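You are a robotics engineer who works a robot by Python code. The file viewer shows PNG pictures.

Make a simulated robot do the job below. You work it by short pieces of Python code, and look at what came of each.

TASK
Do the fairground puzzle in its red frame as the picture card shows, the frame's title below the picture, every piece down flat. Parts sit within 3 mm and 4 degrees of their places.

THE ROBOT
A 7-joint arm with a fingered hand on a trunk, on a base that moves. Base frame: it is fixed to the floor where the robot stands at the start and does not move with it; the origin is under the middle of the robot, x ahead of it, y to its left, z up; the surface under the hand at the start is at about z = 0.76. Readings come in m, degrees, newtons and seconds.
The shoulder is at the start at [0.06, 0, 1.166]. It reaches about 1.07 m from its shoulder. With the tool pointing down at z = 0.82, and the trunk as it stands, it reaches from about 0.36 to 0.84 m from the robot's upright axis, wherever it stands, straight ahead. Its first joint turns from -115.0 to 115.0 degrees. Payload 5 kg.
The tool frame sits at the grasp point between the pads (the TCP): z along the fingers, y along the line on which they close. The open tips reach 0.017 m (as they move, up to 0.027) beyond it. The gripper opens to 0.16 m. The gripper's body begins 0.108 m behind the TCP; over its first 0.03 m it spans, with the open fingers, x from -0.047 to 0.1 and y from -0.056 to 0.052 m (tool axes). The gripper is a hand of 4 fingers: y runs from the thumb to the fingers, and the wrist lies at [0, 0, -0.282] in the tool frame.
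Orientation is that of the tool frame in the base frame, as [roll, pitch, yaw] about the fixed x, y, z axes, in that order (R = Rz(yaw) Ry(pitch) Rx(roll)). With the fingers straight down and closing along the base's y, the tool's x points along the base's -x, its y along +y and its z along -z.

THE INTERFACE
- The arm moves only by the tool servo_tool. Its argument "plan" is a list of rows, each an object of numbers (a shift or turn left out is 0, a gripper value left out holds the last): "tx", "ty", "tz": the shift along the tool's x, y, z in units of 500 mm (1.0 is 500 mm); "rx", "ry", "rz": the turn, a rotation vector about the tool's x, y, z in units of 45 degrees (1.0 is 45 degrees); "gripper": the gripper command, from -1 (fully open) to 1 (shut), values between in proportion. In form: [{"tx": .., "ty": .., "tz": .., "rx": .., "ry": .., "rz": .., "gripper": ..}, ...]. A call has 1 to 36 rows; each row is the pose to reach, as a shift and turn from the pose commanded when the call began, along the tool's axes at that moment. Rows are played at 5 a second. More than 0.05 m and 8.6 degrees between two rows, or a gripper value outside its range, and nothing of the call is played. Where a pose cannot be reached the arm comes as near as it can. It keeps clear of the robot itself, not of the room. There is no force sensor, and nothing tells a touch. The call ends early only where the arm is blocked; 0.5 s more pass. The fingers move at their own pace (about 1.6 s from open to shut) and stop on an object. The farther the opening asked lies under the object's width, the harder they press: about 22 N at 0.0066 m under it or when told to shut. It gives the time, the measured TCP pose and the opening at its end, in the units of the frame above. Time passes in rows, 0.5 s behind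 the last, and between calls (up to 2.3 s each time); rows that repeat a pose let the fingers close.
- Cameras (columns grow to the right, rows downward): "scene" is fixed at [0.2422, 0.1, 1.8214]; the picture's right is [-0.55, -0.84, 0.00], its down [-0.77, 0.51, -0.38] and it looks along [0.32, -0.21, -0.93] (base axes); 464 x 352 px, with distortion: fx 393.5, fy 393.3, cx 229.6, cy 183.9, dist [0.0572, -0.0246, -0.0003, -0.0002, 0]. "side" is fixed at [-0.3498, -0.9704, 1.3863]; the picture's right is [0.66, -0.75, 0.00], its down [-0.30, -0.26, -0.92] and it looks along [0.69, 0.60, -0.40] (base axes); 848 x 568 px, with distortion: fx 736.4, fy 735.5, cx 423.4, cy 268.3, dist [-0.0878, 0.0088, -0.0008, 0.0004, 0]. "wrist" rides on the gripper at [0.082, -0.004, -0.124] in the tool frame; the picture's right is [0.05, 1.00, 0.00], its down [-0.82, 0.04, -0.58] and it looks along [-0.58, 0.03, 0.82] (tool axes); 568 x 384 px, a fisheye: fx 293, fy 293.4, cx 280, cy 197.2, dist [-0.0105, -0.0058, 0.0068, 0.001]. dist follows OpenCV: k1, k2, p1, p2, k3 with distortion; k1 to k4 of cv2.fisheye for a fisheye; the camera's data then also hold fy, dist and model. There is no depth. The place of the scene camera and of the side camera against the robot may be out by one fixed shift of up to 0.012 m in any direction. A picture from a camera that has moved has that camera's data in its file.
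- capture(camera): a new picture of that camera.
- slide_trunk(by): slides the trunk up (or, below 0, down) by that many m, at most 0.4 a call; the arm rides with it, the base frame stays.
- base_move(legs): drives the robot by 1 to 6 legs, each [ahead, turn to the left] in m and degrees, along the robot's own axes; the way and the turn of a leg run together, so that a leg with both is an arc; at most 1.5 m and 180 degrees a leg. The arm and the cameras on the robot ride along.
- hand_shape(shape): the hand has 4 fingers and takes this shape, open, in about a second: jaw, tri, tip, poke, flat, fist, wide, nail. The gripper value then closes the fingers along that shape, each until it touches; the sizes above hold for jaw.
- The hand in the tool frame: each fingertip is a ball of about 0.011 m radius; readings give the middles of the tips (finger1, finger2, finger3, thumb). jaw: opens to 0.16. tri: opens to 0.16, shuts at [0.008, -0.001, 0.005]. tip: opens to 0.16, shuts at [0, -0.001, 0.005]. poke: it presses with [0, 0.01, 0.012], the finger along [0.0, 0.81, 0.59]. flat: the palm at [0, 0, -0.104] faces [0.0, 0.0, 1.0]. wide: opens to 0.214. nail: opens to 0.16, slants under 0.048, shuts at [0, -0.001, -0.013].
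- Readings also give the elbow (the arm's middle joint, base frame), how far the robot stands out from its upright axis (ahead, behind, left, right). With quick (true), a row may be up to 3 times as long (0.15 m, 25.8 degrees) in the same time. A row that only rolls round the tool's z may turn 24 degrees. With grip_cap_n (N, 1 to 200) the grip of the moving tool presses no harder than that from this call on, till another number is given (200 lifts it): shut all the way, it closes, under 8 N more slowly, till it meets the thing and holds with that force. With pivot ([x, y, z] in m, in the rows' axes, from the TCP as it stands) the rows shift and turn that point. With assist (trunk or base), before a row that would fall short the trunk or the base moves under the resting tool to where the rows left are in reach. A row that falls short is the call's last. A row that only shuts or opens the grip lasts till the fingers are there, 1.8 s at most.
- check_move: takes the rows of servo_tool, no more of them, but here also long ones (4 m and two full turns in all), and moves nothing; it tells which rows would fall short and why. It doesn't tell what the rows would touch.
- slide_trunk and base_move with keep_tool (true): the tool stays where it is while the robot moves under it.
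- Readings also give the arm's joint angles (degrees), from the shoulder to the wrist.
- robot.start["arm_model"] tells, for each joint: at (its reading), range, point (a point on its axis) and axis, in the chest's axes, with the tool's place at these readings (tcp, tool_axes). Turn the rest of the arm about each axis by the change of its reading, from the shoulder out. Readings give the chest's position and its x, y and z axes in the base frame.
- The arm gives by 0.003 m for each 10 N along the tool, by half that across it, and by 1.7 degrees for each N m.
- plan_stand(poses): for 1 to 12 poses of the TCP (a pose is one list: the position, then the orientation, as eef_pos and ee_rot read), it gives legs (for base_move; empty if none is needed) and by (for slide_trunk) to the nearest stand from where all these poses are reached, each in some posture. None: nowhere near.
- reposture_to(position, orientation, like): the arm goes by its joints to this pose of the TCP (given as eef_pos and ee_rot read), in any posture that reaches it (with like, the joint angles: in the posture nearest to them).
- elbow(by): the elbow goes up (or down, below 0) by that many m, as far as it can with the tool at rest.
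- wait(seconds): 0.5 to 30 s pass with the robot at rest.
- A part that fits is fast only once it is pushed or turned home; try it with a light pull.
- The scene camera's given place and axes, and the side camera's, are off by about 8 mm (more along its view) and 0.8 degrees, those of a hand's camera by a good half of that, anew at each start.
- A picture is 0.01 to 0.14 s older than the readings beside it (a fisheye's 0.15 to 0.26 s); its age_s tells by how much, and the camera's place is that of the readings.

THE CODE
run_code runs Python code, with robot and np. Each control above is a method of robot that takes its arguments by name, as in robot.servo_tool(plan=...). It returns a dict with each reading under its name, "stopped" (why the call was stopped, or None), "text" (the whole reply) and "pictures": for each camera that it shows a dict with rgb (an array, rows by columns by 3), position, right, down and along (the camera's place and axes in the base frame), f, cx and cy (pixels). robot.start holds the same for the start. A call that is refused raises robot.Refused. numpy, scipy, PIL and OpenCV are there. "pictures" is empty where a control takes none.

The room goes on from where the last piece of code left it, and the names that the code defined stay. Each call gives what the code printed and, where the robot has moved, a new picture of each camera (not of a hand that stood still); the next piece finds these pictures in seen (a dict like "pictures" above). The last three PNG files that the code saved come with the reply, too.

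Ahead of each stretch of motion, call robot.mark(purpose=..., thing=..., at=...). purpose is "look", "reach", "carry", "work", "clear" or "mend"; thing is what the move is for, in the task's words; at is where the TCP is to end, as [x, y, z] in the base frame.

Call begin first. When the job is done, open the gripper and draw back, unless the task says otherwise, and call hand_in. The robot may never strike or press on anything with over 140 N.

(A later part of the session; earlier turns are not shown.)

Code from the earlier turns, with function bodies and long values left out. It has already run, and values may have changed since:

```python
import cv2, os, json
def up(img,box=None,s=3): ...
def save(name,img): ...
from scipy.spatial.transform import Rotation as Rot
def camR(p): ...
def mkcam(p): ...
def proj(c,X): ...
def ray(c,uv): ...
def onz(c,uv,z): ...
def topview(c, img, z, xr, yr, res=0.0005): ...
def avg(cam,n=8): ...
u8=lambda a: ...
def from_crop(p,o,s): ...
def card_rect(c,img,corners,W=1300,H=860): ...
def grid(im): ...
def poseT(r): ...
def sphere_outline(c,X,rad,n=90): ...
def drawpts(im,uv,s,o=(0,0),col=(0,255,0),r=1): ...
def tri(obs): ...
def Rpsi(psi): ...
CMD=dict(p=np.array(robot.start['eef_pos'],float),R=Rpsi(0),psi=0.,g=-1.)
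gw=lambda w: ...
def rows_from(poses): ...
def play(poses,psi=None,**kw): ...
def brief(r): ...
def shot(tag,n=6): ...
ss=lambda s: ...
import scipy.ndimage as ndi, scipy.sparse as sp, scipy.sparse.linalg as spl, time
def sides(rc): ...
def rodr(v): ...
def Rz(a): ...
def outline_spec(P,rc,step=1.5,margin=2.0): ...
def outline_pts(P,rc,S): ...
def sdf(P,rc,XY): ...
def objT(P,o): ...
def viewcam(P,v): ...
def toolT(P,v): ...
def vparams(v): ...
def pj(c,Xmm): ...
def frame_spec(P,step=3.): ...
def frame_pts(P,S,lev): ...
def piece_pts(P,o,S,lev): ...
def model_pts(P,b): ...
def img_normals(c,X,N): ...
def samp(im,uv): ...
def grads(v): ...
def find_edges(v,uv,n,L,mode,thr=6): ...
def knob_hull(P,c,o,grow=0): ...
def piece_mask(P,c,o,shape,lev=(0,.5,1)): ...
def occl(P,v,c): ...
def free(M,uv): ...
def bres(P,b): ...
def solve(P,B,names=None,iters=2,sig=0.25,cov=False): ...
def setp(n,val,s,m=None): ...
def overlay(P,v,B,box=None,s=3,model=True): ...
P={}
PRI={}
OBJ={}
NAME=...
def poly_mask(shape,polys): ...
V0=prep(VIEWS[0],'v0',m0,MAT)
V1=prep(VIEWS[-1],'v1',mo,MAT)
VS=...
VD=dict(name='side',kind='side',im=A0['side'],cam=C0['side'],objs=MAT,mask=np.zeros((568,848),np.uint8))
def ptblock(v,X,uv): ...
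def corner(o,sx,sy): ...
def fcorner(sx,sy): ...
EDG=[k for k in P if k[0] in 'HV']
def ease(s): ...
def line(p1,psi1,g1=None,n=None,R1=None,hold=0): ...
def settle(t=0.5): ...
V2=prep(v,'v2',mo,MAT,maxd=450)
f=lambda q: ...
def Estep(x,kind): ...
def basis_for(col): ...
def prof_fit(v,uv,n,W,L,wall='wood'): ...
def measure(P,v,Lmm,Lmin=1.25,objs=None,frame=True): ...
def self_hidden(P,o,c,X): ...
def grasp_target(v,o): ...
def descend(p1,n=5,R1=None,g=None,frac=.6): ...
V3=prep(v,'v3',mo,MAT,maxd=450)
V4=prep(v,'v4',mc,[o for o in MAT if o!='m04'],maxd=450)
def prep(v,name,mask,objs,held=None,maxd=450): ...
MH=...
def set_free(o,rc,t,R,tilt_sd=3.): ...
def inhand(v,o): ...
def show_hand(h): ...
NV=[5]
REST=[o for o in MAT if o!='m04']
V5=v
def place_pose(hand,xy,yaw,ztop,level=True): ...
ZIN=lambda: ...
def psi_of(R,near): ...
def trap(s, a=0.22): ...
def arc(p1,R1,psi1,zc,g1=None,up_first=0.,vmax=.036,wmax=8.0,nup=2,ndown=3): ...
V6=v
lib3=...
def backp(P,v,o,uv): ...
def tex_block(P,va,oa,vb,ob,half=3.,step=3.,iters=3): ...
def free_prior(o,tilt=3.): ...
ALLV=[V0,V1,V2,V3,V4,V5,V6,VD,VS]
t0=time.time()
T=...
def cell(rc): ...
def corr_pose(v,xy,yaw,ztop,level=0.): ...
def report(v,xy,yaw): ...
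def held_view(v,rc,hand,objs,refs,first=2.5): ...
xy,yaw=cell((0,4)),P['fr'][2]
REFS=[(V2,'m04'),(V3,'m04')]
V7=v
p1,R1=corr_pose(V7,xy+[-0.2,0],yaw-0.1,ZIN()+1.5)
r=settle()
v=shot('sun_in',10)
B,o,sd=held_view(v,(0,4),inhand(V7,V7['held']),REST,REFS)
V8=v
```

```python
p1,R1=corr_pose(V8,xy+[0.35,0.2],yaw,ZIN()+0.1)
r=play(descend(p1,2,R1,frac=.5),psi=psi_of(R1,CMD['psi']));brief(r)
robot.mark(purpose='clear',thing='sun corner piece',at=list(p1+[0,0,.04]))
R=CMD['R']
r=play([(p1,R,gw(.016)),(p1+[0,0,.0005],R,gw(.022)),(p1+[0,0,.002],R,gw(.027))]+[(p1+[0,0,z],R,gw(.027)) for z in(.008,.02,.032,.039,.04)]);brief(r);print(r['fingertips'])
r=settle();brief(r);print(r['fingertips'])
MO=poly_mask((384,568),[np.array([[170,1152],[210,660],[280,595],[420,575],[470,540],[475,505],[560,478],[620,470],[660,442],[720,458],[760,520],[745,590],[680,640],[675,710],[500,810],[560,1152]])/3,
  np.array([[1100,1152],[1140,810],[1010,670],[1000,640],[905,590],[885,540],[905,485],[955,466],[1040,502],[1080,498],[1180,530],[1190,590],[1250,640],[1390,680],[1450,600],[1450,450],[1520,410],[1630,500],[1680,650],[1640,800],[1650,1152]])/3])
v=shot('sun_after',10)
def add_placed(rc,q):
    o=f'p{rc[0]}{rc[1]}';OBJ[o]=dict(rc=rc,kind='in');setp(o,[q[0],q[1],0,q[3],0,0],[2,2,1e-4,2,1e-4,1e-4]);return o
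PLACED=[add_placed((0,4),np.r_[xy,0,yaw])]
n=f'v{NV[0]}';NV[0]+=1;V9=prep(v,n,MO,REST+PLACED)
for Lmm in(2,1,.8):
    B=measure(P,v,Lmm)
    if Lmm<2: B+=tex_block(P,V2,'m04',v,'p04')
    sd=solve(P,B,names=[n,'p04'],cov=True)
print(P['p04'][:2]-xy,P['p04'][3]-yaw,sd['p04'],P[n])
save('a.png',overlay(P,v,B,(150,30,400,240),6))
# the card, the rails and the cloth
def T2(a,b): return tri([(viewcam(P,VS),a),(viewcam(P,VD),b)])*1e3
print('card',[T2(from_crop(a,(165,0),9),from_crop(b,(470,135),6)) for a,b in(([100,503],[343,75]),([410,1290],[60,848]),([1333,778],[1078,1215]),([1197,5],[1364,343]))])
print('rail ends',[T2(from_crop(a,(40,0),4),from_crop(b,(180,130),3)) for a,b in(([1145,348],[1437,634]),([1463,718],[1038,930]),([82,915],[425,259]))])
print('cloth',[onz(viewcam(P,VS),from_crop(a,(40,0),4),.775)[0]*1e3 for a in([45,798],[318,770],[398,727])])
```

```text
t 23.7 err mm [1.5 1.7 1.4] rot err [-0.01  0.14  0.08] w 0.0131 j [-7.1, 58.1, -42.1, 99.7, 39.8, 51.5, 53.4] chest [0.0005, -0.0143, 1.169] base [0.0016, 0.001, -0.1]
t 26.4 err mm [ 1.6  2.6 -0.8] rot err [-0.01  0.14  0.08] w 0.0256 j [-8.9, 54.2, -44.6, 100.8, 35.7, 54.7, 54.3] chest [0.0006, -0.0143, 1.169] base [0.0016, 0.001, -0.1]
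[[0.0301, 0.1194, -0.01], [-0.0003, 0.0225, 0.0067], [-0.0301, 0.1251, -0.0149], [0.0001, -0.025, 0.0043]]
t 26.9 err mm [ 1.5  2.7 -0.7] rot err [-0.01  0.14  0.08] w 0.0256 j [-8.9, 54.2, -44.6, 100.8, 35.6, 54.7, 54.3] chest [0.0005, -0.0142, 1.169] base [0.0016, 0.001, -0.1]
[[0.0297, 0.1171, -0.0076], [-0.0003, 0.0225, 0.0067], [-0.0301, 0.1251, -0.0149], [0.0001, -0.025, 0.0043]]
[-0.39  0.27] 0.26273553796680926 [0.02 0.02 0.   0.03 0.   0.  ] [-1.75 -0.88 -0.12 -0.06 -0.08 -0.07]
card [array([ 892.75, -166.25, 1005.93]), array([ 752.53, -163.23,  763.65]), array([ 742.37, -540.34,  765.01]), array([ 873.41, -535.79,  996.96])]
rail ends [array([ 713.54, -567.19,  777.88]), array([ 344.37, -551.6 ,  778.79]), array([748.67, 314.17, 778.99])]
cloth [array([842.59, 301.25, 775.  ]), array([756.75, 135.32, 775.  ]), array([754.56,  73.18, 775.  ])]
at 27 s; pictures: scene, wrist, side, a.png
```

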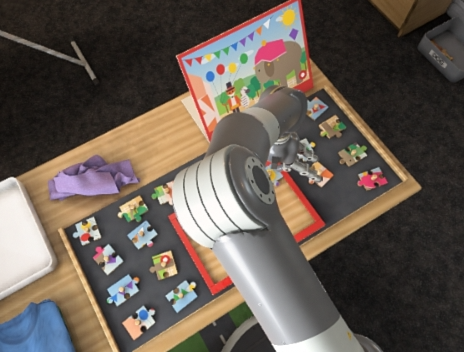

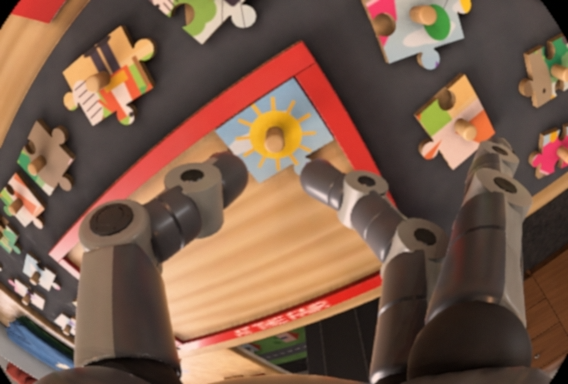

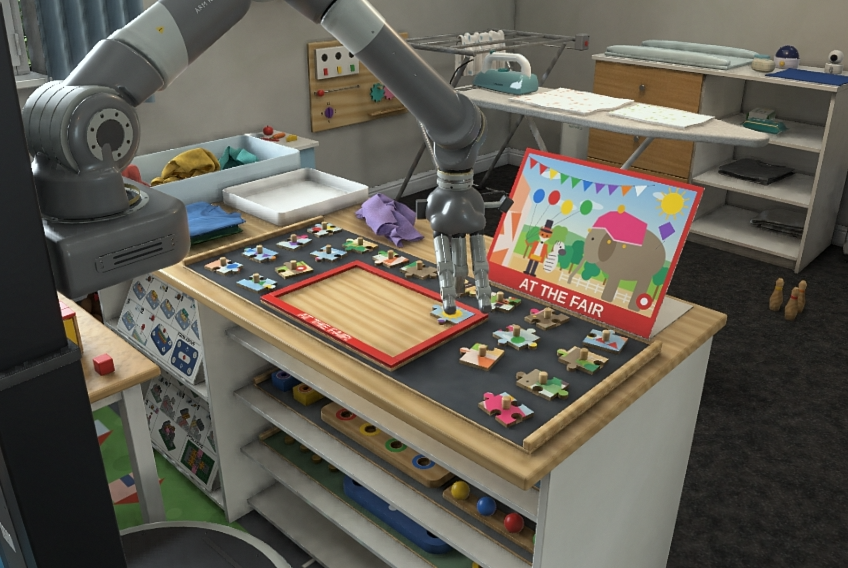

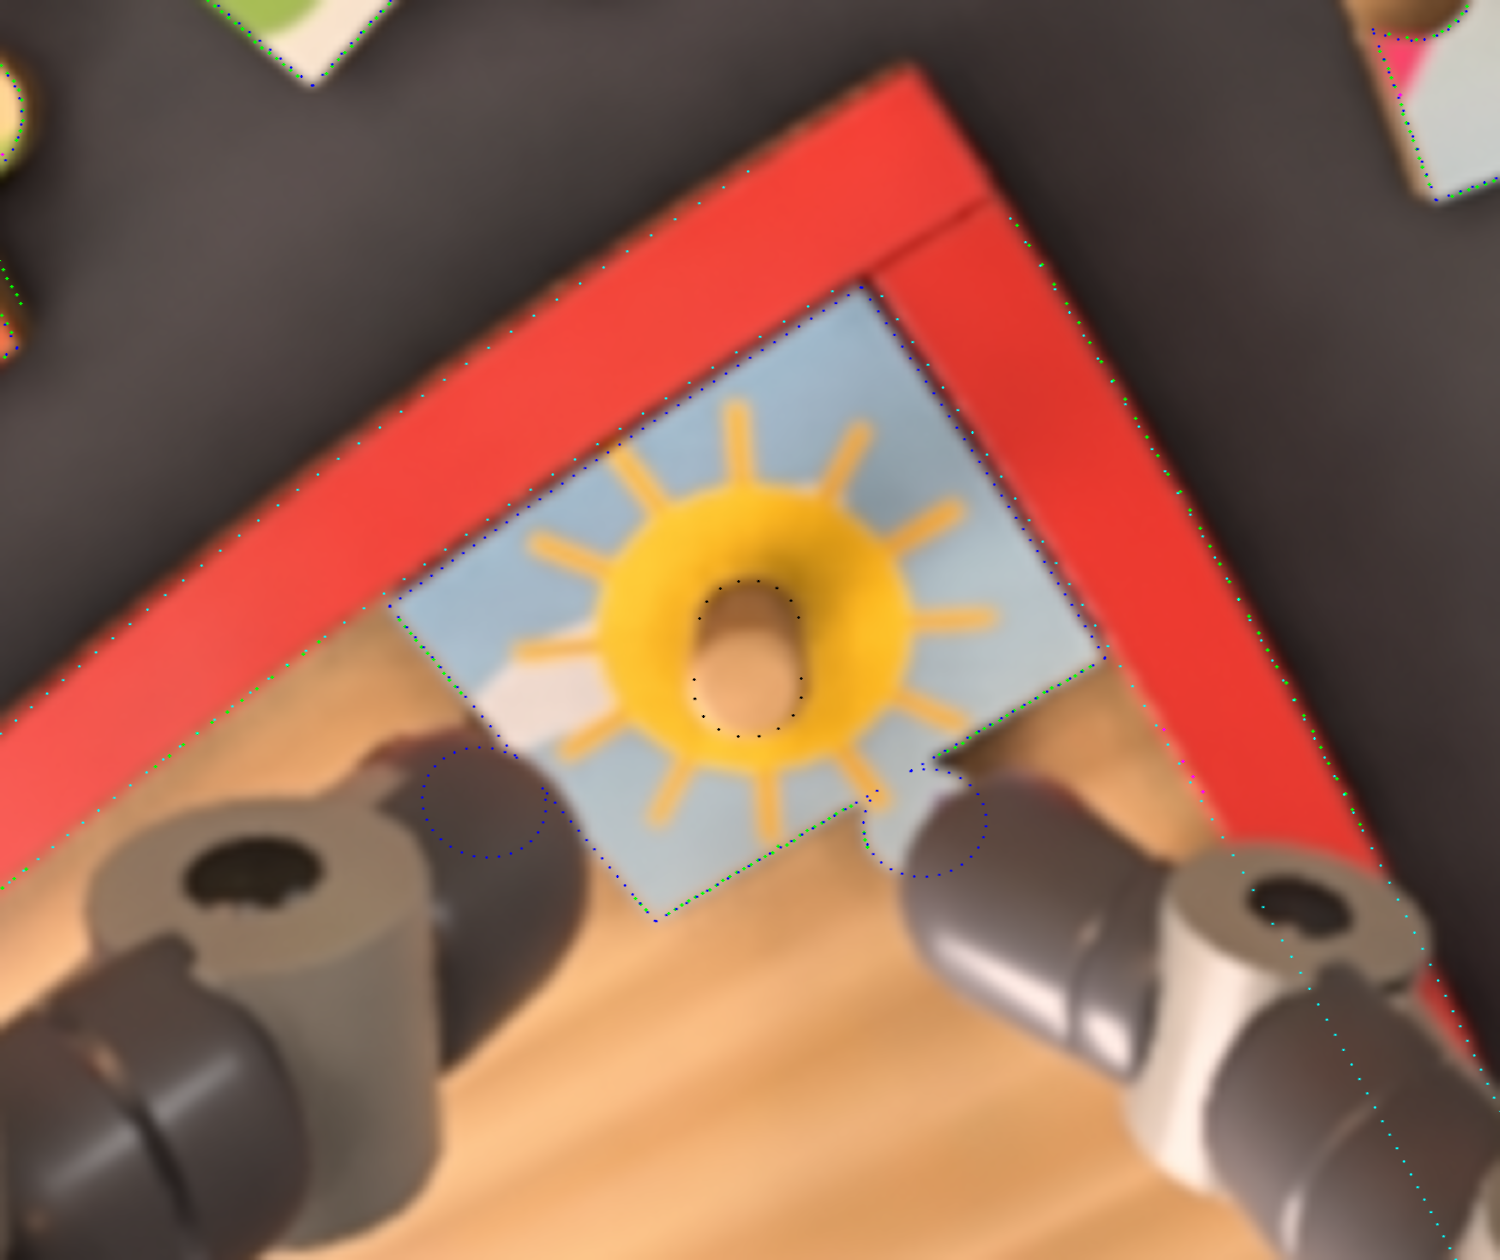

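```python
for v in(V7,V8): pass
ALLV=[V0,V1,V2,V3,V5,V6,V7,V9,VD,VS]
for it in range(2):
    B=sum([measure(P,v,.8) for v in ALLV],[]);T=[]
    for b in B:
        if b['o']=='frame' and np.all(b['lev']==1): b['w']=b['w']*.3
    for va in(V2,V3):
        for vb,ob in((V5,V5['held']),(V6,V6['held']),(V7,V7['held']),(V9,'p04')): T+=tex_block(P,va,'m04',vb,ob)
    sd=solve(P,B+T,iters=2,cov=True)
for n in('he','v9','dim','zz','fr','fd','bias','m04','p04'): print(n,P[n],sd[n])
xy,yaw=cell((0,4)),P['fr'][2];print(P['p04'][:2]-xy,P['p04'][3]-yaw)
for Lmm in(.8,.8):
    B8=measure(P,V8,.8)+tex_block(P,V2,'m04',V8,V8['held'])+tex_block(P,V3,'m04',V8,V8['held']);solve(P,B8,names=['v8',V8['held']])
for v in(V6,V7,V8): report(v,xy,yaw)
for o in REST: print(o,P[o][[0,1,3]],NAME[OBJ[o]['rc']])
ims,ps,_,_=avg('side',4);im=u8(up(ims,(400,280,510,350),12)).copy();c=viewcam(P,VD)
S=outline_spec(P,(0,4),2,.1)
for lev in(0,1): drawpts(im,pj(c,piece_pts(P,'p04',S,lev)[0]),12,(400,280),(0,0,255),1)
save('a.png',im)
```

```text
he [-4.54  2.82  3.07 -0.27 -0.58  0.04] [0.43 0.46 1.13 0.04 0.12 0.17]
v9 [-1.   -0.45 -0.02 -0.04 -0.08 -0.08] [0.28 0.28 0.18 0.04 0.04 0.04]
dim [63.69 51.67  0.74  6.71  7.65  6.71] [0.12 0.1  0.04 0.06 0.04 0.04]
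zz [772.87   5.91   6.28] [1.16 0.11 0.12]
fr [ 494.34 -112.94   -2.07] [0.68 0.4  0.2 ]
fd [319.65 208.17  15.61  15.38  19.12] [0.61 0.39 0.06 0.08 0.1 ]
bias [0.3  0.24 0.11] [0.01 0.01 0.01]
m04 [ 401.75 -362.12    0.    170.04    0.      0.  ] [0.32 0.34 0.   0.21 0.   0.  ]
p04 [ 567.   -242.79    0.     -1.79    0.      0.  ] [0.32 0.39 0.   0.21 0.   0.  ]
[-0.42  0.4 ] 0.27155094822295966
v6 piece off: xy [0.16 2.62] z 19.94 yaw 0.61 tilt [ 0.41 -0.68] | true-cmd [ 0.43  1.97 -0.2 ] [ 0.16 -0.25  0.29] | in hand: at [ 0.51 -0.54 20.11] normal(deg) [-0.18  0.46] yaw 37.21
v7 piece off: xy [-0.18 -1.3 ] z 9.43 yaw -0.36 tilt [ 0.21 -0.38] | true-cmd [ 0.28  0.72 -0.07] [-0.12  0.05 -0.13] | in hand: at [ 0.58 -0.54 19.95] normal(deg) [-0.13  0.52] yaw 37.25
v8 piece off: xy [0.58 0.58] z 1.53 yaw -0.04 tilt [ 0.27 -0.56] | true-cmd [ 0.94  1.33 -0.63] [-0.04  0.03  0.08] | in hand: at [ 0.74 -0.47 19.54] normal(deg) [-0.26  0.61] yaw 37.07
m11 [706.24 256.59  81.39] red and yellow balloons
m32 [694.1  124.18 179.73] trunk and fence
m20 [684.36  21.95 170.15] middle tent
m24 [682.38 -60.64 180.55] elephant rump
m31 [ 677.19 -172.41  165.55] ringmaster legs
m21 [ 673.56 -269.76  188.26] ringmaster head
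m23 [ 676.28 -372.5    79.54] elephant ear
m00 [ 671.67 -492.05  190.22] red flags corner
m14 [606.97 246.82 -79.25] kite
m03 [615.61 140.61   7.48] white flag
m02 [515.6  250.21   2.63] purple flags
m34 [511.18 130.98  75.75] ball corner
m10 [424.21 253.81   6.03] blue balloon
m01 [419.91 134.47 184.61] green flags
m12 [ 584.49 -368.98  170.46] green balloon
m33 [ 593.4  -495.29  179.9 ] elephant leg
m30 [ 493.12 -365.58  101.2 ] tent corner
m22 [ 488.71 -485.27  177.95] elephant eye
m13 [ 397.37 -481.67  -13.65] pink blanket
at 27 s; pictures: a.png
```

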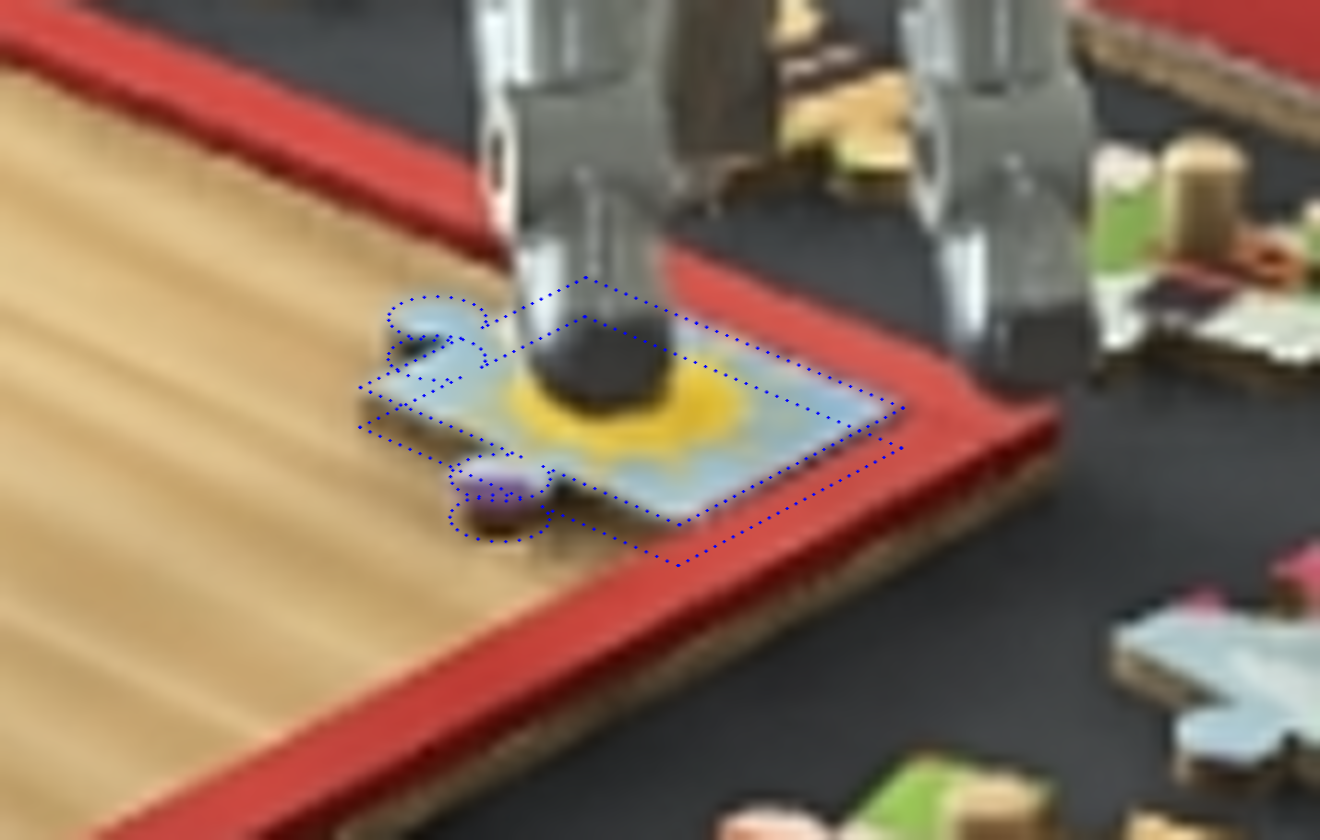

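```python
ALLRC=[(r_,c_) for r_ in range(4) for c_ in range(5)]
mo_=lambda rc:f'm{rc[0]}{rc[1]}'
SP=np.array([[sx*30,y,z] for sx in(-1,1) for y,z in((95,4.5),(105,-.5),(115,-7),(124,-14))],float)
BODY=np.array([[0,-72,-45,18],[0,-42,-12,14],[90,0,-124,25],[-70,0,-140,25],[30,95,-25,15],[-30,95,-25,15]],float)
CN=np.cross([742.4-752.5,-540.3+163.2,1.4],[892.8-752.5,-3,1005.9-763.7]);CN/=np.linalg.norm(CN);CN*=-np.sign(CN[0]);CP=np.array([752.5,-163.2,763.7])
def box_d(X,c,half,yaw,top):
    q=np.abs((X[...,:2]-c)@Rz(yaw)[:2,:2])-half;q=np.concatenate([q,X[...,2:3]-top],-1)
    return np.linalg.norm(np.maximum(q,0),axis=-1)+np.minimum(q.max(-1),0)
def clear_many(tcp,psis,onmat,placed,skip=None,parts=False):
    Rs=np.array([Rpsi(a) for a in psis]);tcp=np.broadcast_to(tcp,(len(psis),3))
    X=tcp[:,None]+np.einsum('nij,kj->nki',Rs,np.vstack([SP,BODY[:,:3]]));rad=np.r_[np.full(len(SP),12.),BODY[:,3]]
    z0=P['zz'][0];K=[[*P[mo_(rc)][:2],z0+16.5] for rc in onmat if rc!=skip]+[[*CELL[rc],z0+22.5] for rc in placed if rc!=skip]
    dk=np.full(len(psis),99.)
    if K:
        K=np.array(K);Xs=X[:,:len(SP)];h=np.maximum(np.linalg.norm(Xs[:,:,None,:2]-K[:,:2],axis=-1)-5.6,0);vz=np.maximum(Xs[:,:,None,2]-K[:,2],0)
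        dk=(np.hypot(h,vz)-12).min((1,2))
    Xs=X[:,:len(SP)];low=[box_d(Xs,P['fr'][:2]+[-2,0],np.array([121.5,175.5]),P['fr'][2],z0+6),box_d(Xs,np.array([529,-559.]),np.array([190,8]),-2.3,780),box_d(Xs,np.array([564,322.]),np.array([190,8]),-2.3,780)]
    dl=(np.min(low,0)-11).min(1)
    dc=np.hypot(np.maximum((X-CP)@CN,0),np.maximum(np.maximum(X[...,1]+160,-545-X[...,1]),0))-rad
    dcl=box_d(X,np.array([835,190.]),np.array([85,125]),0,815)-rad
    big=np.minimum(dc,dcl).min(1)
    return dk,dl,big
CELL={rc:cell(rc) for rc in ALLRC}
PS=np.arange(-300,91,3.)
azf=lambda xy:np.degrees(np.arctan2(xy[1],xy[0]-60))
def j7pen(psi,xy):
    a=np.abs(-psi+azf(xy)-101);return np.where(a>150,1e4,np.maximum(a-115,0)*.1)
def pen(dk,dl,big,low=True):
    return np.where(dk<6,1e4,np.maximum(14-dk,0)*.7)+(np.where(dl<1,8,np.maximum(5-dl,0)*.5) if low else 0)+np.where(big<15,1e4,np.maximum(30-big,0)*.3)
def plan_order(state,cur_xy,cur_psi):
    # state: pieces laid in each row, counted from the right
    def pl(s): return [(r_,4-k) for r_ in range(4) for k in range(s[r_])]
    layer={(state,None):(np.array([0.]),np.array([cur_psi]),[[]],cur_xy)}
    for step in range(20-sum(state)):
        new={};cache={}
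        for (s,last),(cost,psis,paths,xy0) in layer.items():
            for r_ in range(4):
                if s[r_]==5 or (r_>0 and s[r_]>=s[r_-1]): continue
                rc=(r_,4-s[r_]);s2=tuple(x+(i==r_) for i,x in enumerate(s));q=P[mo_(rc)]
                if (s,rc) not in cache:
                    placed=pl(s);onmat=[x for x in ALLRC if x not in placed]
                    pp=pen(*clear_many(np.r_[q[:2],P['zz'][0]+19.5],PS,onmat,placed,rc))+j7pen(PS,q[:2]);opts=[]
                    for d in(P['fr'][2]-q[3]+k*360 for k in(-1,0,1)):
                        if abs(d)>205: continue
                        ok=pp<1e3;a=PS[ok];c=pp[ok]+pen(*clear_many(np.r_[CELL[rc],ZIN()+20],a+d,onmat,placed,rc),low=False)+j7pen(a+d,CELL[rc])+max(np.linalg.norm(CELL[rc]-q[:2])/36,abs(d)/8)
                        if q[0]>640:
                            for f_ in(.1,.2,.3,.45): c=c+np.where(clear_many(np.r_[q[:2]+f_*(CELL[rc]-q[:2]),840],a+f_*d,[],[])[2]<15,1e4,0)
                        k=c<1e3;opts.append(np.c_[a[k],a[k]+d,c[k]])
                    cache[(s,rc)]=np.vstack(opts)
                O=cache[(s,rc)]
                if not len(O): continue
                dist=np.linalg.norm(q[:2]-xy0)/36;dp=np.abs(O[:,0][:,None]-psis[None])/8
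                tot=cost[None]+np.maximum(dist,dp)+.15*dp+.15*dist;i=tot.argmin(1);c=tot[np.arange(len(i)),i]+O[:,2]
                pa=[paths[j]+[(rc,O[k,0],O[k,1])] for k,j in enumerate(i)]
                if (s2,rc) in new:
                    c0,_,pa0,_=new[(s2,rc)];b=c<c0;pa=[x if y else z for x,y,z in zip(pa,b,pa0)];c=np.minimum(c,c0)
                new[(s2,rc)]=(c,O[:,1],pa,CELL[rc])
        layer=new
    c,_,pa,_=list(layer.values())[0];return pa[c.argmin()],c.min()
t0=time.time();PLAN,c=plan_order((1,0,0,0),CELL[(0,4)],CMD['psi']);print(c,time.time()-t0)
placed=[(0,4)]
for rc,a,b in PLAN:
    onmat=[x for x in ALLRC if x not in placed];q=P[mo_(rc)]
    print(rc,NAME[rc],a,round(b),np.round(np.ravel(clear_many(np.r_[q[:2],P['zz'][0]+19.5],[a],onmat,placed,rc))),np.round(np.ravel(clear_many(np.r_[CELL[rc],ZIN()+20],[b],onmat,placed,rc))));placed.append(rc)
q=P['m00']
print(robot.check_move(plan=rows_from([(np.r_[q[:2]*1e-3,.83],Rpsi(-170),None),(np.r_[q[:2]*1e-3,.792],Rpsi(-170),None)]))['text'])
```

```text
525.0242111129159 1.9097003936767578
(0, 3) white flag -150.0 -160 [20.  9. 37.] [ 19.   4. 105.]
(0, 2) purple flags -147.0 -152 [ 21.  64. 130.] [18.  4. 94.]
(1, 4) kite -153.0 -76 [15. 61. 48.] [ 14.   4. 105.]
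(1, 3) pink blanket -54.0 -42 [ 12.  89. 208.] [ 13.   4. 135.]
(2, 4) elephant rump -63.0 -246 [ 53. 124.  31.] [102.   4. 214.]
(1, 2) green balloon -213.0 -26 [ 17.  57. 125.] [ 59.   4. 157.]
(0, 1) green flags 33.0 -154 [ 21.  61. 271.] [14.  4. 97.]
(2, 3) elephant ear -183.0 -265 [13. 54. 34.] [ 75.   4. 208.]
(0, 0) red flags corner -183.0 -15 [82.  5. 35.] [ 43.  31. 100.]
(1, 1) red and yellow balloons 3.0 -80 [209.  14.  27.] [ 21.   4. 116.]
(3, 4) ball corner -105.0 -183 [41. 10. 99.] [ 43.  38. 269.]
(2, 2) elephant eye -183.0 -3 [100.   6. 194.] [ 19.   4. 239.]
(3, 3) elephant leg -30.0 -212 [96. 77. 65.] [ 22.   4. 280.]
(2, 1) ringmaster head -198.0 -28 [98. 48. 42.] [ 17.   4. 183.]
(1, 0) blue balloon -3.0 -11 [306.   4. 257.] [ 72.  33. 160.]
(3, 2) trunk and fence 3.0 -179 [180.  53.  16.] [  7.   4. 265.]
(2, 0) middle tent -195.0 -7 [40.  7. 34.] [ 75.  36. 220.]
(3, 1) ringmaster legs -15.0 -183 [83. 47. 66.] [ 11.   4. 263.]
(3, 0) tent corner -111.0 -214 [113.  69. 119.] [ 21.   4. 268.]
would fall short: row 1, 2 (row 1: the arm is stretched; short by 0.003 m and 1.0 degrees; the last pose is in reach with the trunk moved by -0.05 m; with assist the robot looks for a place from which the rows are in reach)
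fingertips at the last pose, as now bent (base frame): [[0.722, -0.601, 0.8], [0.676, -0.513, 0.786], [0.664, -0.619, 0.807], [0.668, -0.465, 0.788]]
at 27 s; pictures: scene, wrist, side
```

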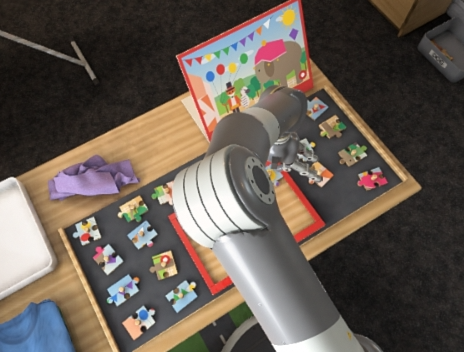

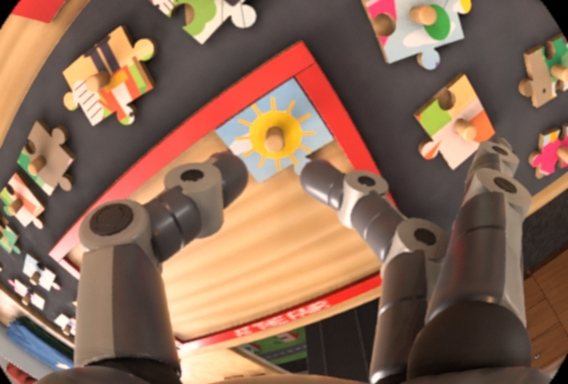

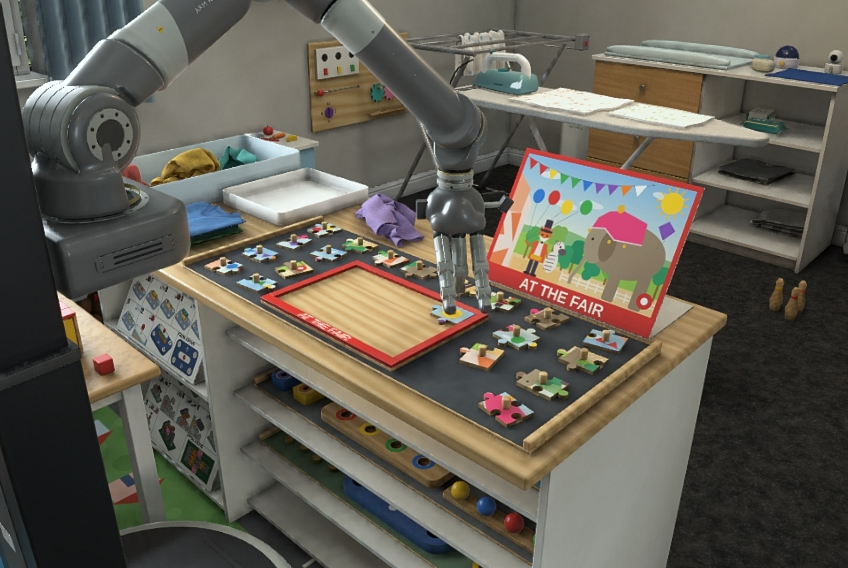

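```python
lib4=r'''
spare=poly_mask((384,568),[np.array([[1340,640],[1335,520],[1295,400],[1350,350],[1440,360],[1540,410],[1640,500],[1680,650],[1640,800],[1650,1152],[1300,1152]])/3])
MH=MH|spare
MO=MO|poly_mask((384,568),[np.array([[1400,640],[1410,430],[1470,385],[1560,420],[1640,500],[1640,800]])/3])
po_=lambda rc:f'p{rc[0]}{rc[1]}'
def nbrs(rc): return [x for x in DONE if abs(x[0]-rc[0])+abs(x[1]-rc[1])==1]
def around(rc): return [x for x in DONE if max(abs(x[0]-rc[0]),abs(x[1]-rc[1]))==1]
def static_objs(skip=None): return [mo_(x) for x in ALLRC if x not in DONE and x!=skip]+[po_(x) for x in DONE]
def placed_tex(v,maxd=250):
    c=viewcam(P,v);T=[]
    for rc in DONE:
        o=po_(rc)
        if o not in v['objs']: continue
        d=objT(P,o)[0]-c['t']*1e3
        if np.linalg.norm(d)>maxd or d@c['R'][2]/np.linalg.norm(d)<.55: continue
        for va,oa in REF[rc]:
            if va is not v: T+=tex_block(P,va,oa,v,o)
    return T
def newname():
    NV[0]+=1;return f'v{NV[0]-1}'
def edges_of(rc): return [e for e,s in sides(rc) if s]
def stats(B):
    r=np.concatenate([bres(P,b) for b in B if 'uv' in b]);return 'n %d sd %.2f'%(len(r),1.48*np.median(np.abs(r)))
def mat_view(rc):
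    v=shot('pick%d%d'%rc,8);n=newname();o=mo_(rc);prep(v,n,MO,static_objs());PRI[n]=(np.zeros(6),np.array([1,1,1,.15,.15,.15]))
    q0=P[o].copy();near=[x for x in v['objs'] if OBJ[x]['kind']=='mat'];keep={x:PRI[x] for x in near+EDG}
    for x in near: PRI[x]=(P[x].copy(),np.array([.3,.3,1e-4,.5,1e-4,1e-4]))
    for e in EDG: PRI[e]=(P[e].copy(),np.array([.25,.05,.05]))
    for Lmm in(3,1.5,.8,.8):
        B=measure(P,v,Lmm);solve(P,B,names=[n]+(near if Lmm<2 else [])+(edges_of(rc) if Lmm<1 else []),sig=.25 if Lmm<1 else .5)
    PRI.update(keep);REF[rc]=[(v,o)];KEY.append(v)
    print(n,stats(B),'view corr',P[n][:3],'piece',P[o][[0,1,3]],'moved by',(P[o]-q0)[[0,1,3]])
    return v,B
def held_view(rc,hand,first=2.5):
    v=shot('held%d%d'%rc,8);n=newname();o='h'+n;objs=static_objs(rc)
    prep(v,n,MH,objs);PRI[n]=(np.zeros(6),np.array([1,1,1,.15,.15,.15]));t,R=toolT(P,v);set_free(o,rc,t+R@hand[0],R@hand[1]);v['objs']=objs+[o];v['held']=o
    for Lmm in(first,1.5,.8,.8):
        B=measure(P,v,Lmm);low=P[o][2]-ZIN()<7.5 and np.linalg.norm(P[o][:2]-CELL[rc])<10
        for b in B:
            if b['o']==o: b['w']=b['w']*(.35 if low else .7)
        if Lmm<2: B+=placed_tex(v)
        if Lmm<2 or first<3:
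            for va,oa in REF[rc]: B+=tex_block(P,va,oa,v,o)
        sd=solve(P,B,names=[n,o],sig=.25 if Lmm<1 else .5,cov=True)
    v['sd']=sd[o];v['sdv']=sd[n];return v,B
def after_view(rc,q):
    v=shot('after%d%d'%rc,8);n=newname();o=add_placed(rc,q)
    if rc not in DONE: DONE.append(rc)
    prep(v,n,MO,static_objs());PRI[n]=(np.zeros(6),np.array([1,1,1,.15,.15,.15]))
    nb=[po_(x) for x in around(rc)];old={x:P[x].copy() for x in nb}
    for x in nb: PRI[x]=(P[x].copy(),np.array([.15,.15,1e-4,.2,1e-4,1e-4]))
    for Lmm in(2.5,1.5,.8,.8):
        B=measure(P,v,Lmm)+(placed_tex(v) if Lmm<2 else []);solve(P,B,names=[n,o]+(nb if Lmm<1 else []),sig=.25 if Lmm<1 else .5)
    flat=P[o].copy();pr=PRI[o];PRI[o]=(flat.copy(),np.array([2,2,3,2,5,5.]))
    for it in range(3):
        Bf=[b for b in measure(P,v,.8,objs=[o],frame=False)]+sum([tex_block(P,va,oa,v,o) for va,oa in REF[rc][:1]],[]);sd=solve(P,Bf,names=[o],cov=True)
    fr=P[o].copy();P[o]=flat;PRI[o]=pr
    print(n,stats(B),'laid: off',flat[:2]-CELL[rc],'yaw %.2f'%(flat[3]-P['fr'][2]),'| free fit dz,tilts',fr[[2,4,5]],'+-',sd[o][[2,4,5]],'| neighbours moved',{x:np.round((P[x]-old[x])[[0,1,3]],2).tolist() for x in nb})
    a='a'+n;OBJ[a]=dict(OBJ[o]);setp(a,flat,pr[1]);va=dict(v);va['objs']=[a if x==o else x for x in v['objs']];REF[rc]=REF[rc][:1]+[(va,a)];KEY.append(v)
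    return v,B
def gaps(rc,q):
    S=outline_spec(P,rc,1.,.05);X=outline_pts(P,rc,S)[0]@Rz(q[2]).T+[q[0],q[1],0];D=[]
    for x in around(rc):
        t,R=objT(P,po_(x));d=sdf(P,x,((X-t)@R)[:,:2]);D.append(d[d<3])
    Y=(X-[*P['fr'][:2],0])@Rz(P['fr'][2]);d=np.minimum(P['fd'][1]/2-np.abs(Y[:,0]),P['fd'][0]/2-np.abs(Y[:,1]));D.append(d[d<3])
    return np.concatenate(D)
def best_pose(rc):
    from scipy.optimize import minimize
    q0=np.r_[CELL[rc],P['fr'][2]]
    f=lambda d:.12*np.log(np.exp(-gaps(rc,q0+d)/.12).sum())+.35*(d[0]**2+d[1]**2+(.7*d[2])**2)
    d=minimize(f,np.zeros(3),method='Nelder-Mead',options=dict(xatol=.01,fatol=1e-4,initial_simplex=np.vstack([np.zeros(3),np.eye(3)*.2]))).x
    print('aim',d,'least gap there %.2f'%gaps(rc,q0+d).min());return q0+d
def status(v,rc,aim):
    o=v['held'];t,R=toolT(P,v);q=P[o];g=gaps(rc,q[[0,1,3]]).min()
    e=np.r_[t-v['cmd']['p']*1e3,Rot.from_matrix(R@v['cmd']['R'].T).as_rotvec(degrees=True)];TRK.append((v['name'],v['cmd']['p']*1e3,v['cmd']['psi'],e))
    print(v['name'],'off',q[[0,1,3]]-aim,'z %.2f'%(q[2]-ZIN()),'tilt',q[4:],'gap %.2f'%g,'| true-cmd',e,'|',show_hand(inhand(v,o)),'sd',v['sd'][[0,2,4]],v['sdv'][:1]);return g
def path_clear(path,rc,psi1):
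    onmat=[x for x in ALLRC if x not in DONE];ps=[];a=CMD['psi']
    for p,R,g in path: a=psi_of(R,a);ps.append(a)
    dk,dl,big=clear_many(np.array([p for p,_,_ in path])*1e3,ps,onmat,DONE,rc);return dk.min(),dl.min(),big.min()
def go(path,psi1,rc,**kw):
    c=path_clear(path,rc,psi1);assert c[0]>3 and c[2]>10,c
    if 'assist' not in kw:
        for i in range(0,len(path),36):
            t=robot.check_move(plan=rows_from(path[i:i+36]))['text'] if i==0 else 'every row';assert t.startswith('every row'),t
    for i in range(0,len(path),36): r=play(path[i:i+36],psi=psi_of(path[min(i+35,len(path)-1)][1],psi1),**kw)
    assert not r['stopped'],r['stopped']
    e=np.linalg.norm(np.array(r['eef_pos'])-CMD['p']);assert e<.006,r['text']
    return r
GZ=21.0;KNOB=np.array([0.5,-0.7]);OPEN=.027
def reach(rc,psi,**kw):
    q=P[mo_(rc)];R=Rpsi(psi);p=(np.r_[q[:2],P['zz'][0]]-R@np.r_[KNOB,GZ])*1e-3
    robot.mark(purpose='reach',thing=NAME[rc]+' piece',at=[float(x) for x in p])
    p1=p+[0,0,.028];r=go(arc(p1,R,psi,.838,nup=0,ndown=1),psi,rc,**kw);r=settle();brief(r)
    return mat_view(rc)
def grip(rc,v,force=6):
    t,R=toolT(P,v);k,Q=objT(P,mo_(rc));d=k-(t+R@np.r_[KNOB,GZ]);e=t-v['cmd']['p']*1e3
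    p1=CMD['p']+(d+.4*(e-E0))*1e-3;print('to grip',d)
    r=play(descend(p1,5)+[(p1,CMD['R'],gw(.018)),(p1,CMD['R'],1.),(p1,CMD['R'],1.),(p1,CMD['R'],1.)],grip_cap_n=force);brief(r);print(r['fingertips'])
    return np.r_[KNOB,GZ],R.T@Q
def carry(rc,hand,psi,aim,zh=11.5):
    p1,R1=place_pose(hand,aim[:2],aim[2],ZIN()+zh,level=False);p1=p1-E0*1e-3;psi1=psi_of(R1,psi)
    robot.mark(purpose='carry',thing=NAME[rc]+' piece',at=[float(x) for x in p1-[0,0,zh*1e-3]])
    r=go(arc(p1,R1,psi1,.842,nup=2,ndown=3),psi1,rc);r=settle();brief(r);print(r['fingertips'])
    return held_view(rc,hand,first=3.5)
def step_to(v,aim,z,gain=.75,n=3,frac=.5,level=0.):
    q=P[v['held']];a=q[[0,1,3]]+gain*(aim-q[[0,1,3]]);p1,R1=corr_pose(v,a[:2],a[2],ZIN()+z,level)
    r=play(descend(p1,n,R1,frac=frac),psi=psi_of(R1,CMD['psi']));assert not r['stopped'];r=settle();return r
def release(rc):
    p1=CMD['p'].copy();R=CMD['R'];robot.mark(purpose='clear',thing=NAME[rc]+' piece',at=[float(x) for x in p1+[0,0,.036]])
    r=play([(p1,R,gw(.016)),(p1+[0,0,.0005],R,gw(.022)),(p1+[0,0,.002],R,gw(OPEN))]+[(p1+[0,0,z],R,gw(OPEN)) for z in(.008,.019,.029,.035,.036)]);r=settle();return r
def view_png(name,v,B,box=(130,20,420,250),s=5,model=True): save(name,overlay(P,v,B,box,s,model))
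'''
open('lib4.py','w').write(lib4)
DONE=[(0,4)];REF={(0,4):[(V2,'m04')]};KEY=[V0,V1,V2,V6,V9];TRK=[];E0=np.array([.5,1.2,-.4])
exec(lib4)
rc,pa,pb=PLAN[0]
v,B=reach(rc,pa);view_png('a.png',v,B,None,3)
```

```text
t 30.9 err mm [-0.1  1.9  1.3] rot err [-0.22 -0.01 -0.1 ] w 0.0256 j [-37.6, 52.5, -29.8, 96.1, 22.7, 48.1, 37.9] chest [0.0005, -0.0141, 1.1688] base [0.0016, 0.001, -0.1]
v10 n 1495 sd 0.15 view corr [-1.82 -1.53 -1.  ] piece [615.54 140.68   7.81] moved by [-0.07  0.08  0.33]
at 31 s; pictures: scene, wrist, side, a.png
```

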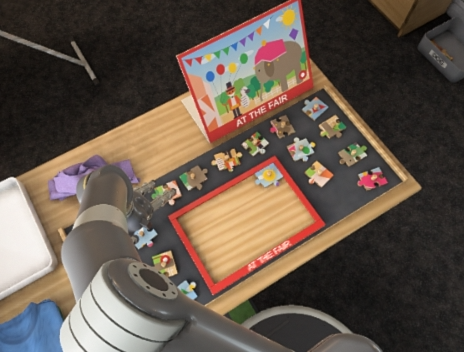

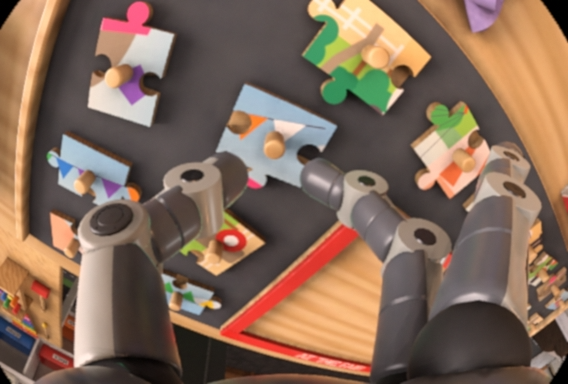

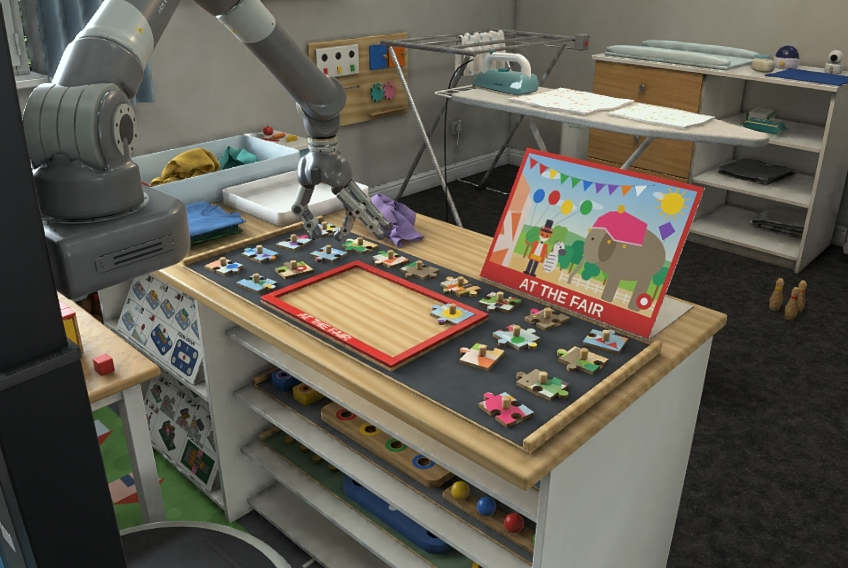

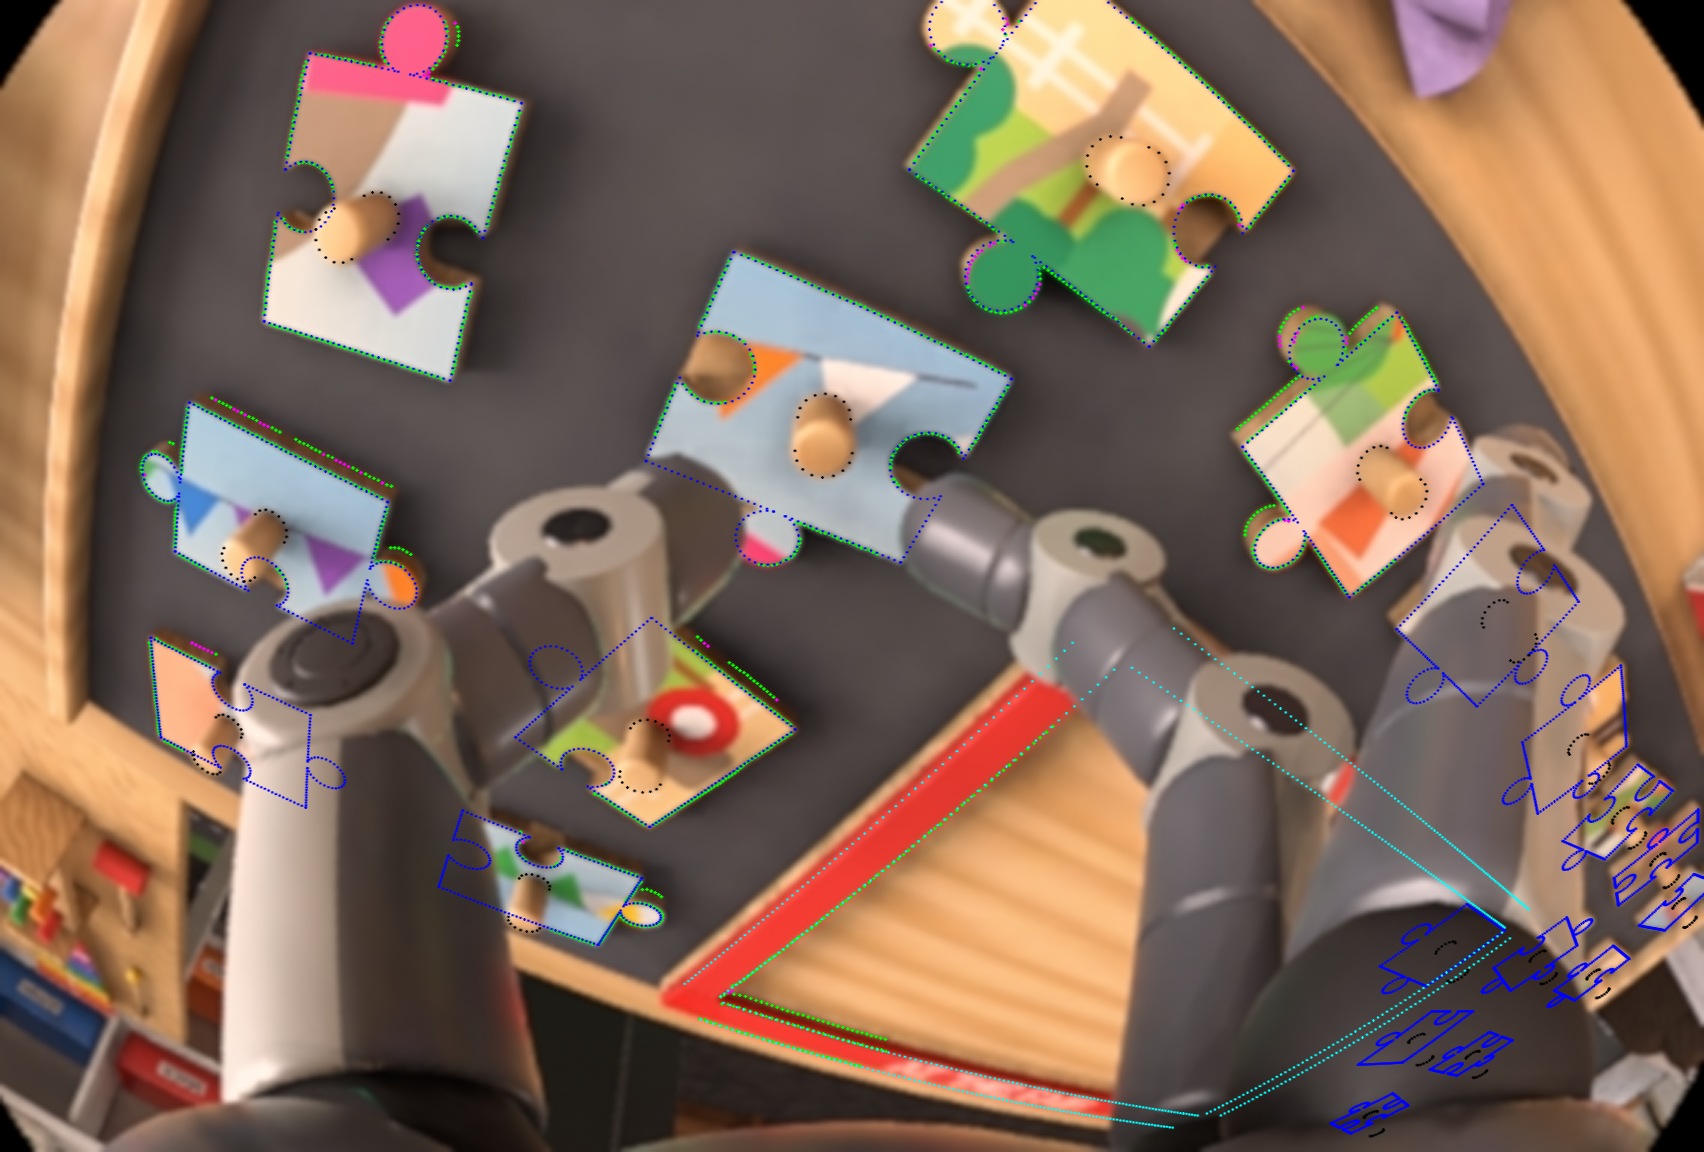

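```python
OBJ['av9']=dict(OBJ['p04']);setp('av9',P['p04'].copy(),PRI['p04'][1]);va=dict(V9);va['objs']=[x if x!='p04' else 'av9' for x in V9['objs']];REF[(0,4)].append((va,'av9'))
def global_ba(iters=2):
    old={rc:P[REF[rc][1][1]].copy() for rc in DONE}
    for v in KEY: PRI[v['name']]=(np.zeros(6),np.array([.6,.6,.6,.1,.1,.1]))
    for it in range(iters):
        B=[]
        for v in KEY+[VS,VD]: B+=measure(P,v,.8,objs=[x for x in v['objs'] if OBJ[x]['kind']=='mat'])
        for b in B:
            if b['o']=='frame' and np.all(b['lev']==1): b['w']=b['w']*.3
        for rc in DONE:
            (v0,o0),(v1,o1)=REF[rc];B+=tex_block(P,v0,o0,v1,o1)+measure(P,v1,.8,objs=[o1],frame=False)
        sd=solve(P,B,iters=2,cov=True)
    for rc in DONE: P[po_(rc)]=P[po_(rc)]+P[REF[rc][1][1]]-old[rc]
    CELL.update({rc:cell(rc) for rc in ALLRC})
    for n in('he','dim','zz','fr','fd','bias'): print(n,P[n],sd[n])
    print(np.round([P[v['name']][:3] for v in KEY],1).tolist())
global_ba()
print('true-cmd',toolT(P,v)[0]-v['cmd']['p']*1e3)
HAND=grip(rc,v)
```

```text
he [-4.11  2.95  3.43 -0.31 -0.47 -0.06] [0.42 0.43 1.47 0.04 0.07 0.09]
dim [63.9  51.93  0.72  6.69  7.69  6.74] [0.1  0.09 0.03 0.07 0.03 0.04]
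zz [771.85   6.04   6.23] [1.54 0.12 0.14]
fr [ 494.86 -112.29   -2.18] [0.33 0.31 0.1 ]
fd [320.89 208.97  15.61  15.38  19.19] [0.5  0.33 0.06 0.09 0.11]
bias [0.29 0.23 0.1 ] [0.01 0.01 0.01]
[[0.3, 0.5, 0.6], [-0.6, -0.1, 0.6], [0.1, -0.1, -0.1], [1.1, 0.5, -0.2], [-0.7, -0.4, 0.1], [-0.3, -0.4, -0.9]]
true-cmd [-0.43  1.44  0.43]
to grip [  1.91   0.02 -29.45]
t 34.2 err mm [-0.1 -0.1  0.5] rot err [-0.22 -0.01 -0.1 ] w 0.0103 j [-36.3, 55.5, -28.2, 95.0, 24.8, 45.5, 37.6] chest [0.0005, -0.0141, 1.1688] base [0.0016, 0.001, -0.1]
[[0.0302, 0.1032, 0.0013], [0.0004, 0.014, 0.0065], [-0.0299, 0.1062, -0.001], [-0.0001, -0.0187, 0.0041]]
at 34 s; pictures: scene, wrist, side
```

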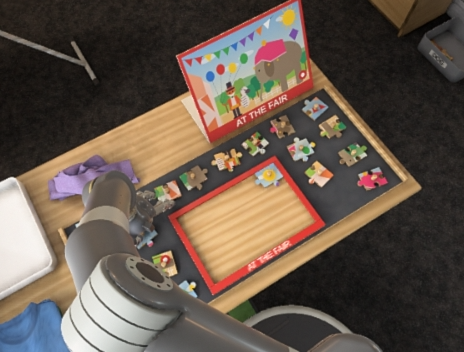

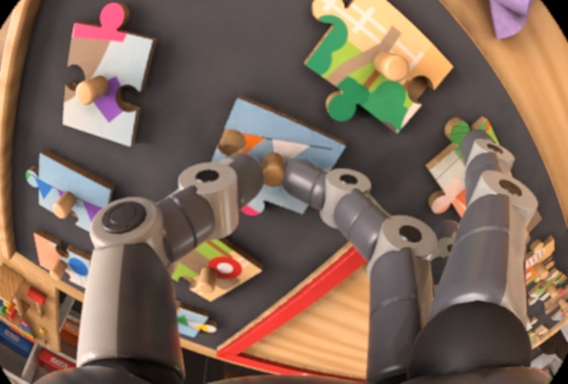

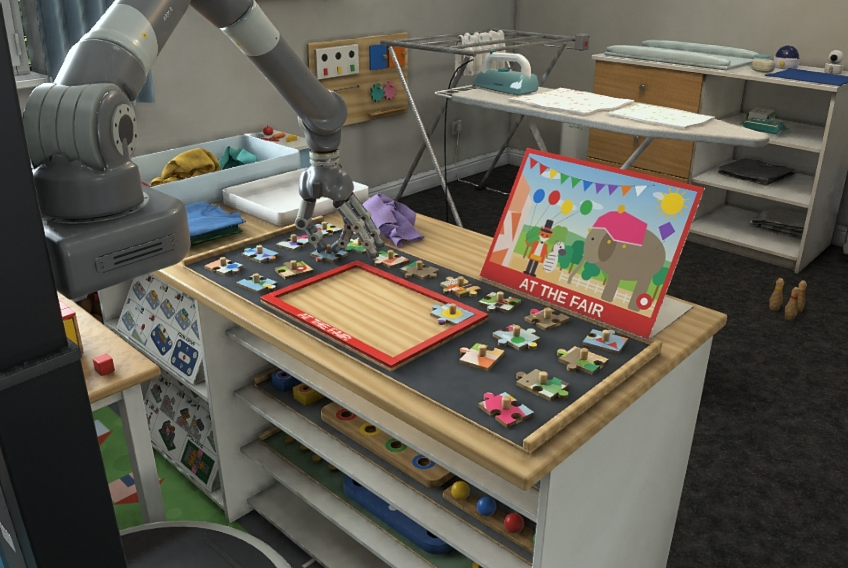

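```python
aim=best_pose(rc)
v,B=carry(rc,HAND,pb,aim);status(v,rc,aim);print(stats(B));view_png('a.png',v,B)
```

```text
aim [-0.42  0.4  -0.11] least gap there 0.56
t 38.5 err mm [-0.5  2.2  1.1] rot err [-0.07  0.19  0.01] w 0.01 j [-5.3, 49.5, -29.5, 104.3, 26.8, 42.0, 12.3] chest [0.0005, -0.0142, 1.1685] base [0.0016, 0.001, -0.1]
[[0.0295, 0.0949, 0.0045], [0.0004, 0.014, 0.0065], [-0.0309, 0.0987, 0.0027], [-0.0001, -0.0187, 0.0041]]
v11 off [0.44 0.94 0.24] z 12.18 tilt [0.54 0.38] gap -0.50 | true-cmd [-0.3   2.2   0.18 -0.16  0.14  0.08] | in hand: at [ 1.71 -0.25 20.9 ] normal(deg) [-0.01  0.73] yaw -22.13 sd [0.1  0.21 0.32] [0.02]
n 1074 sd 0.18
at 38 s; pictures: scene, wrist, side, a.png
```

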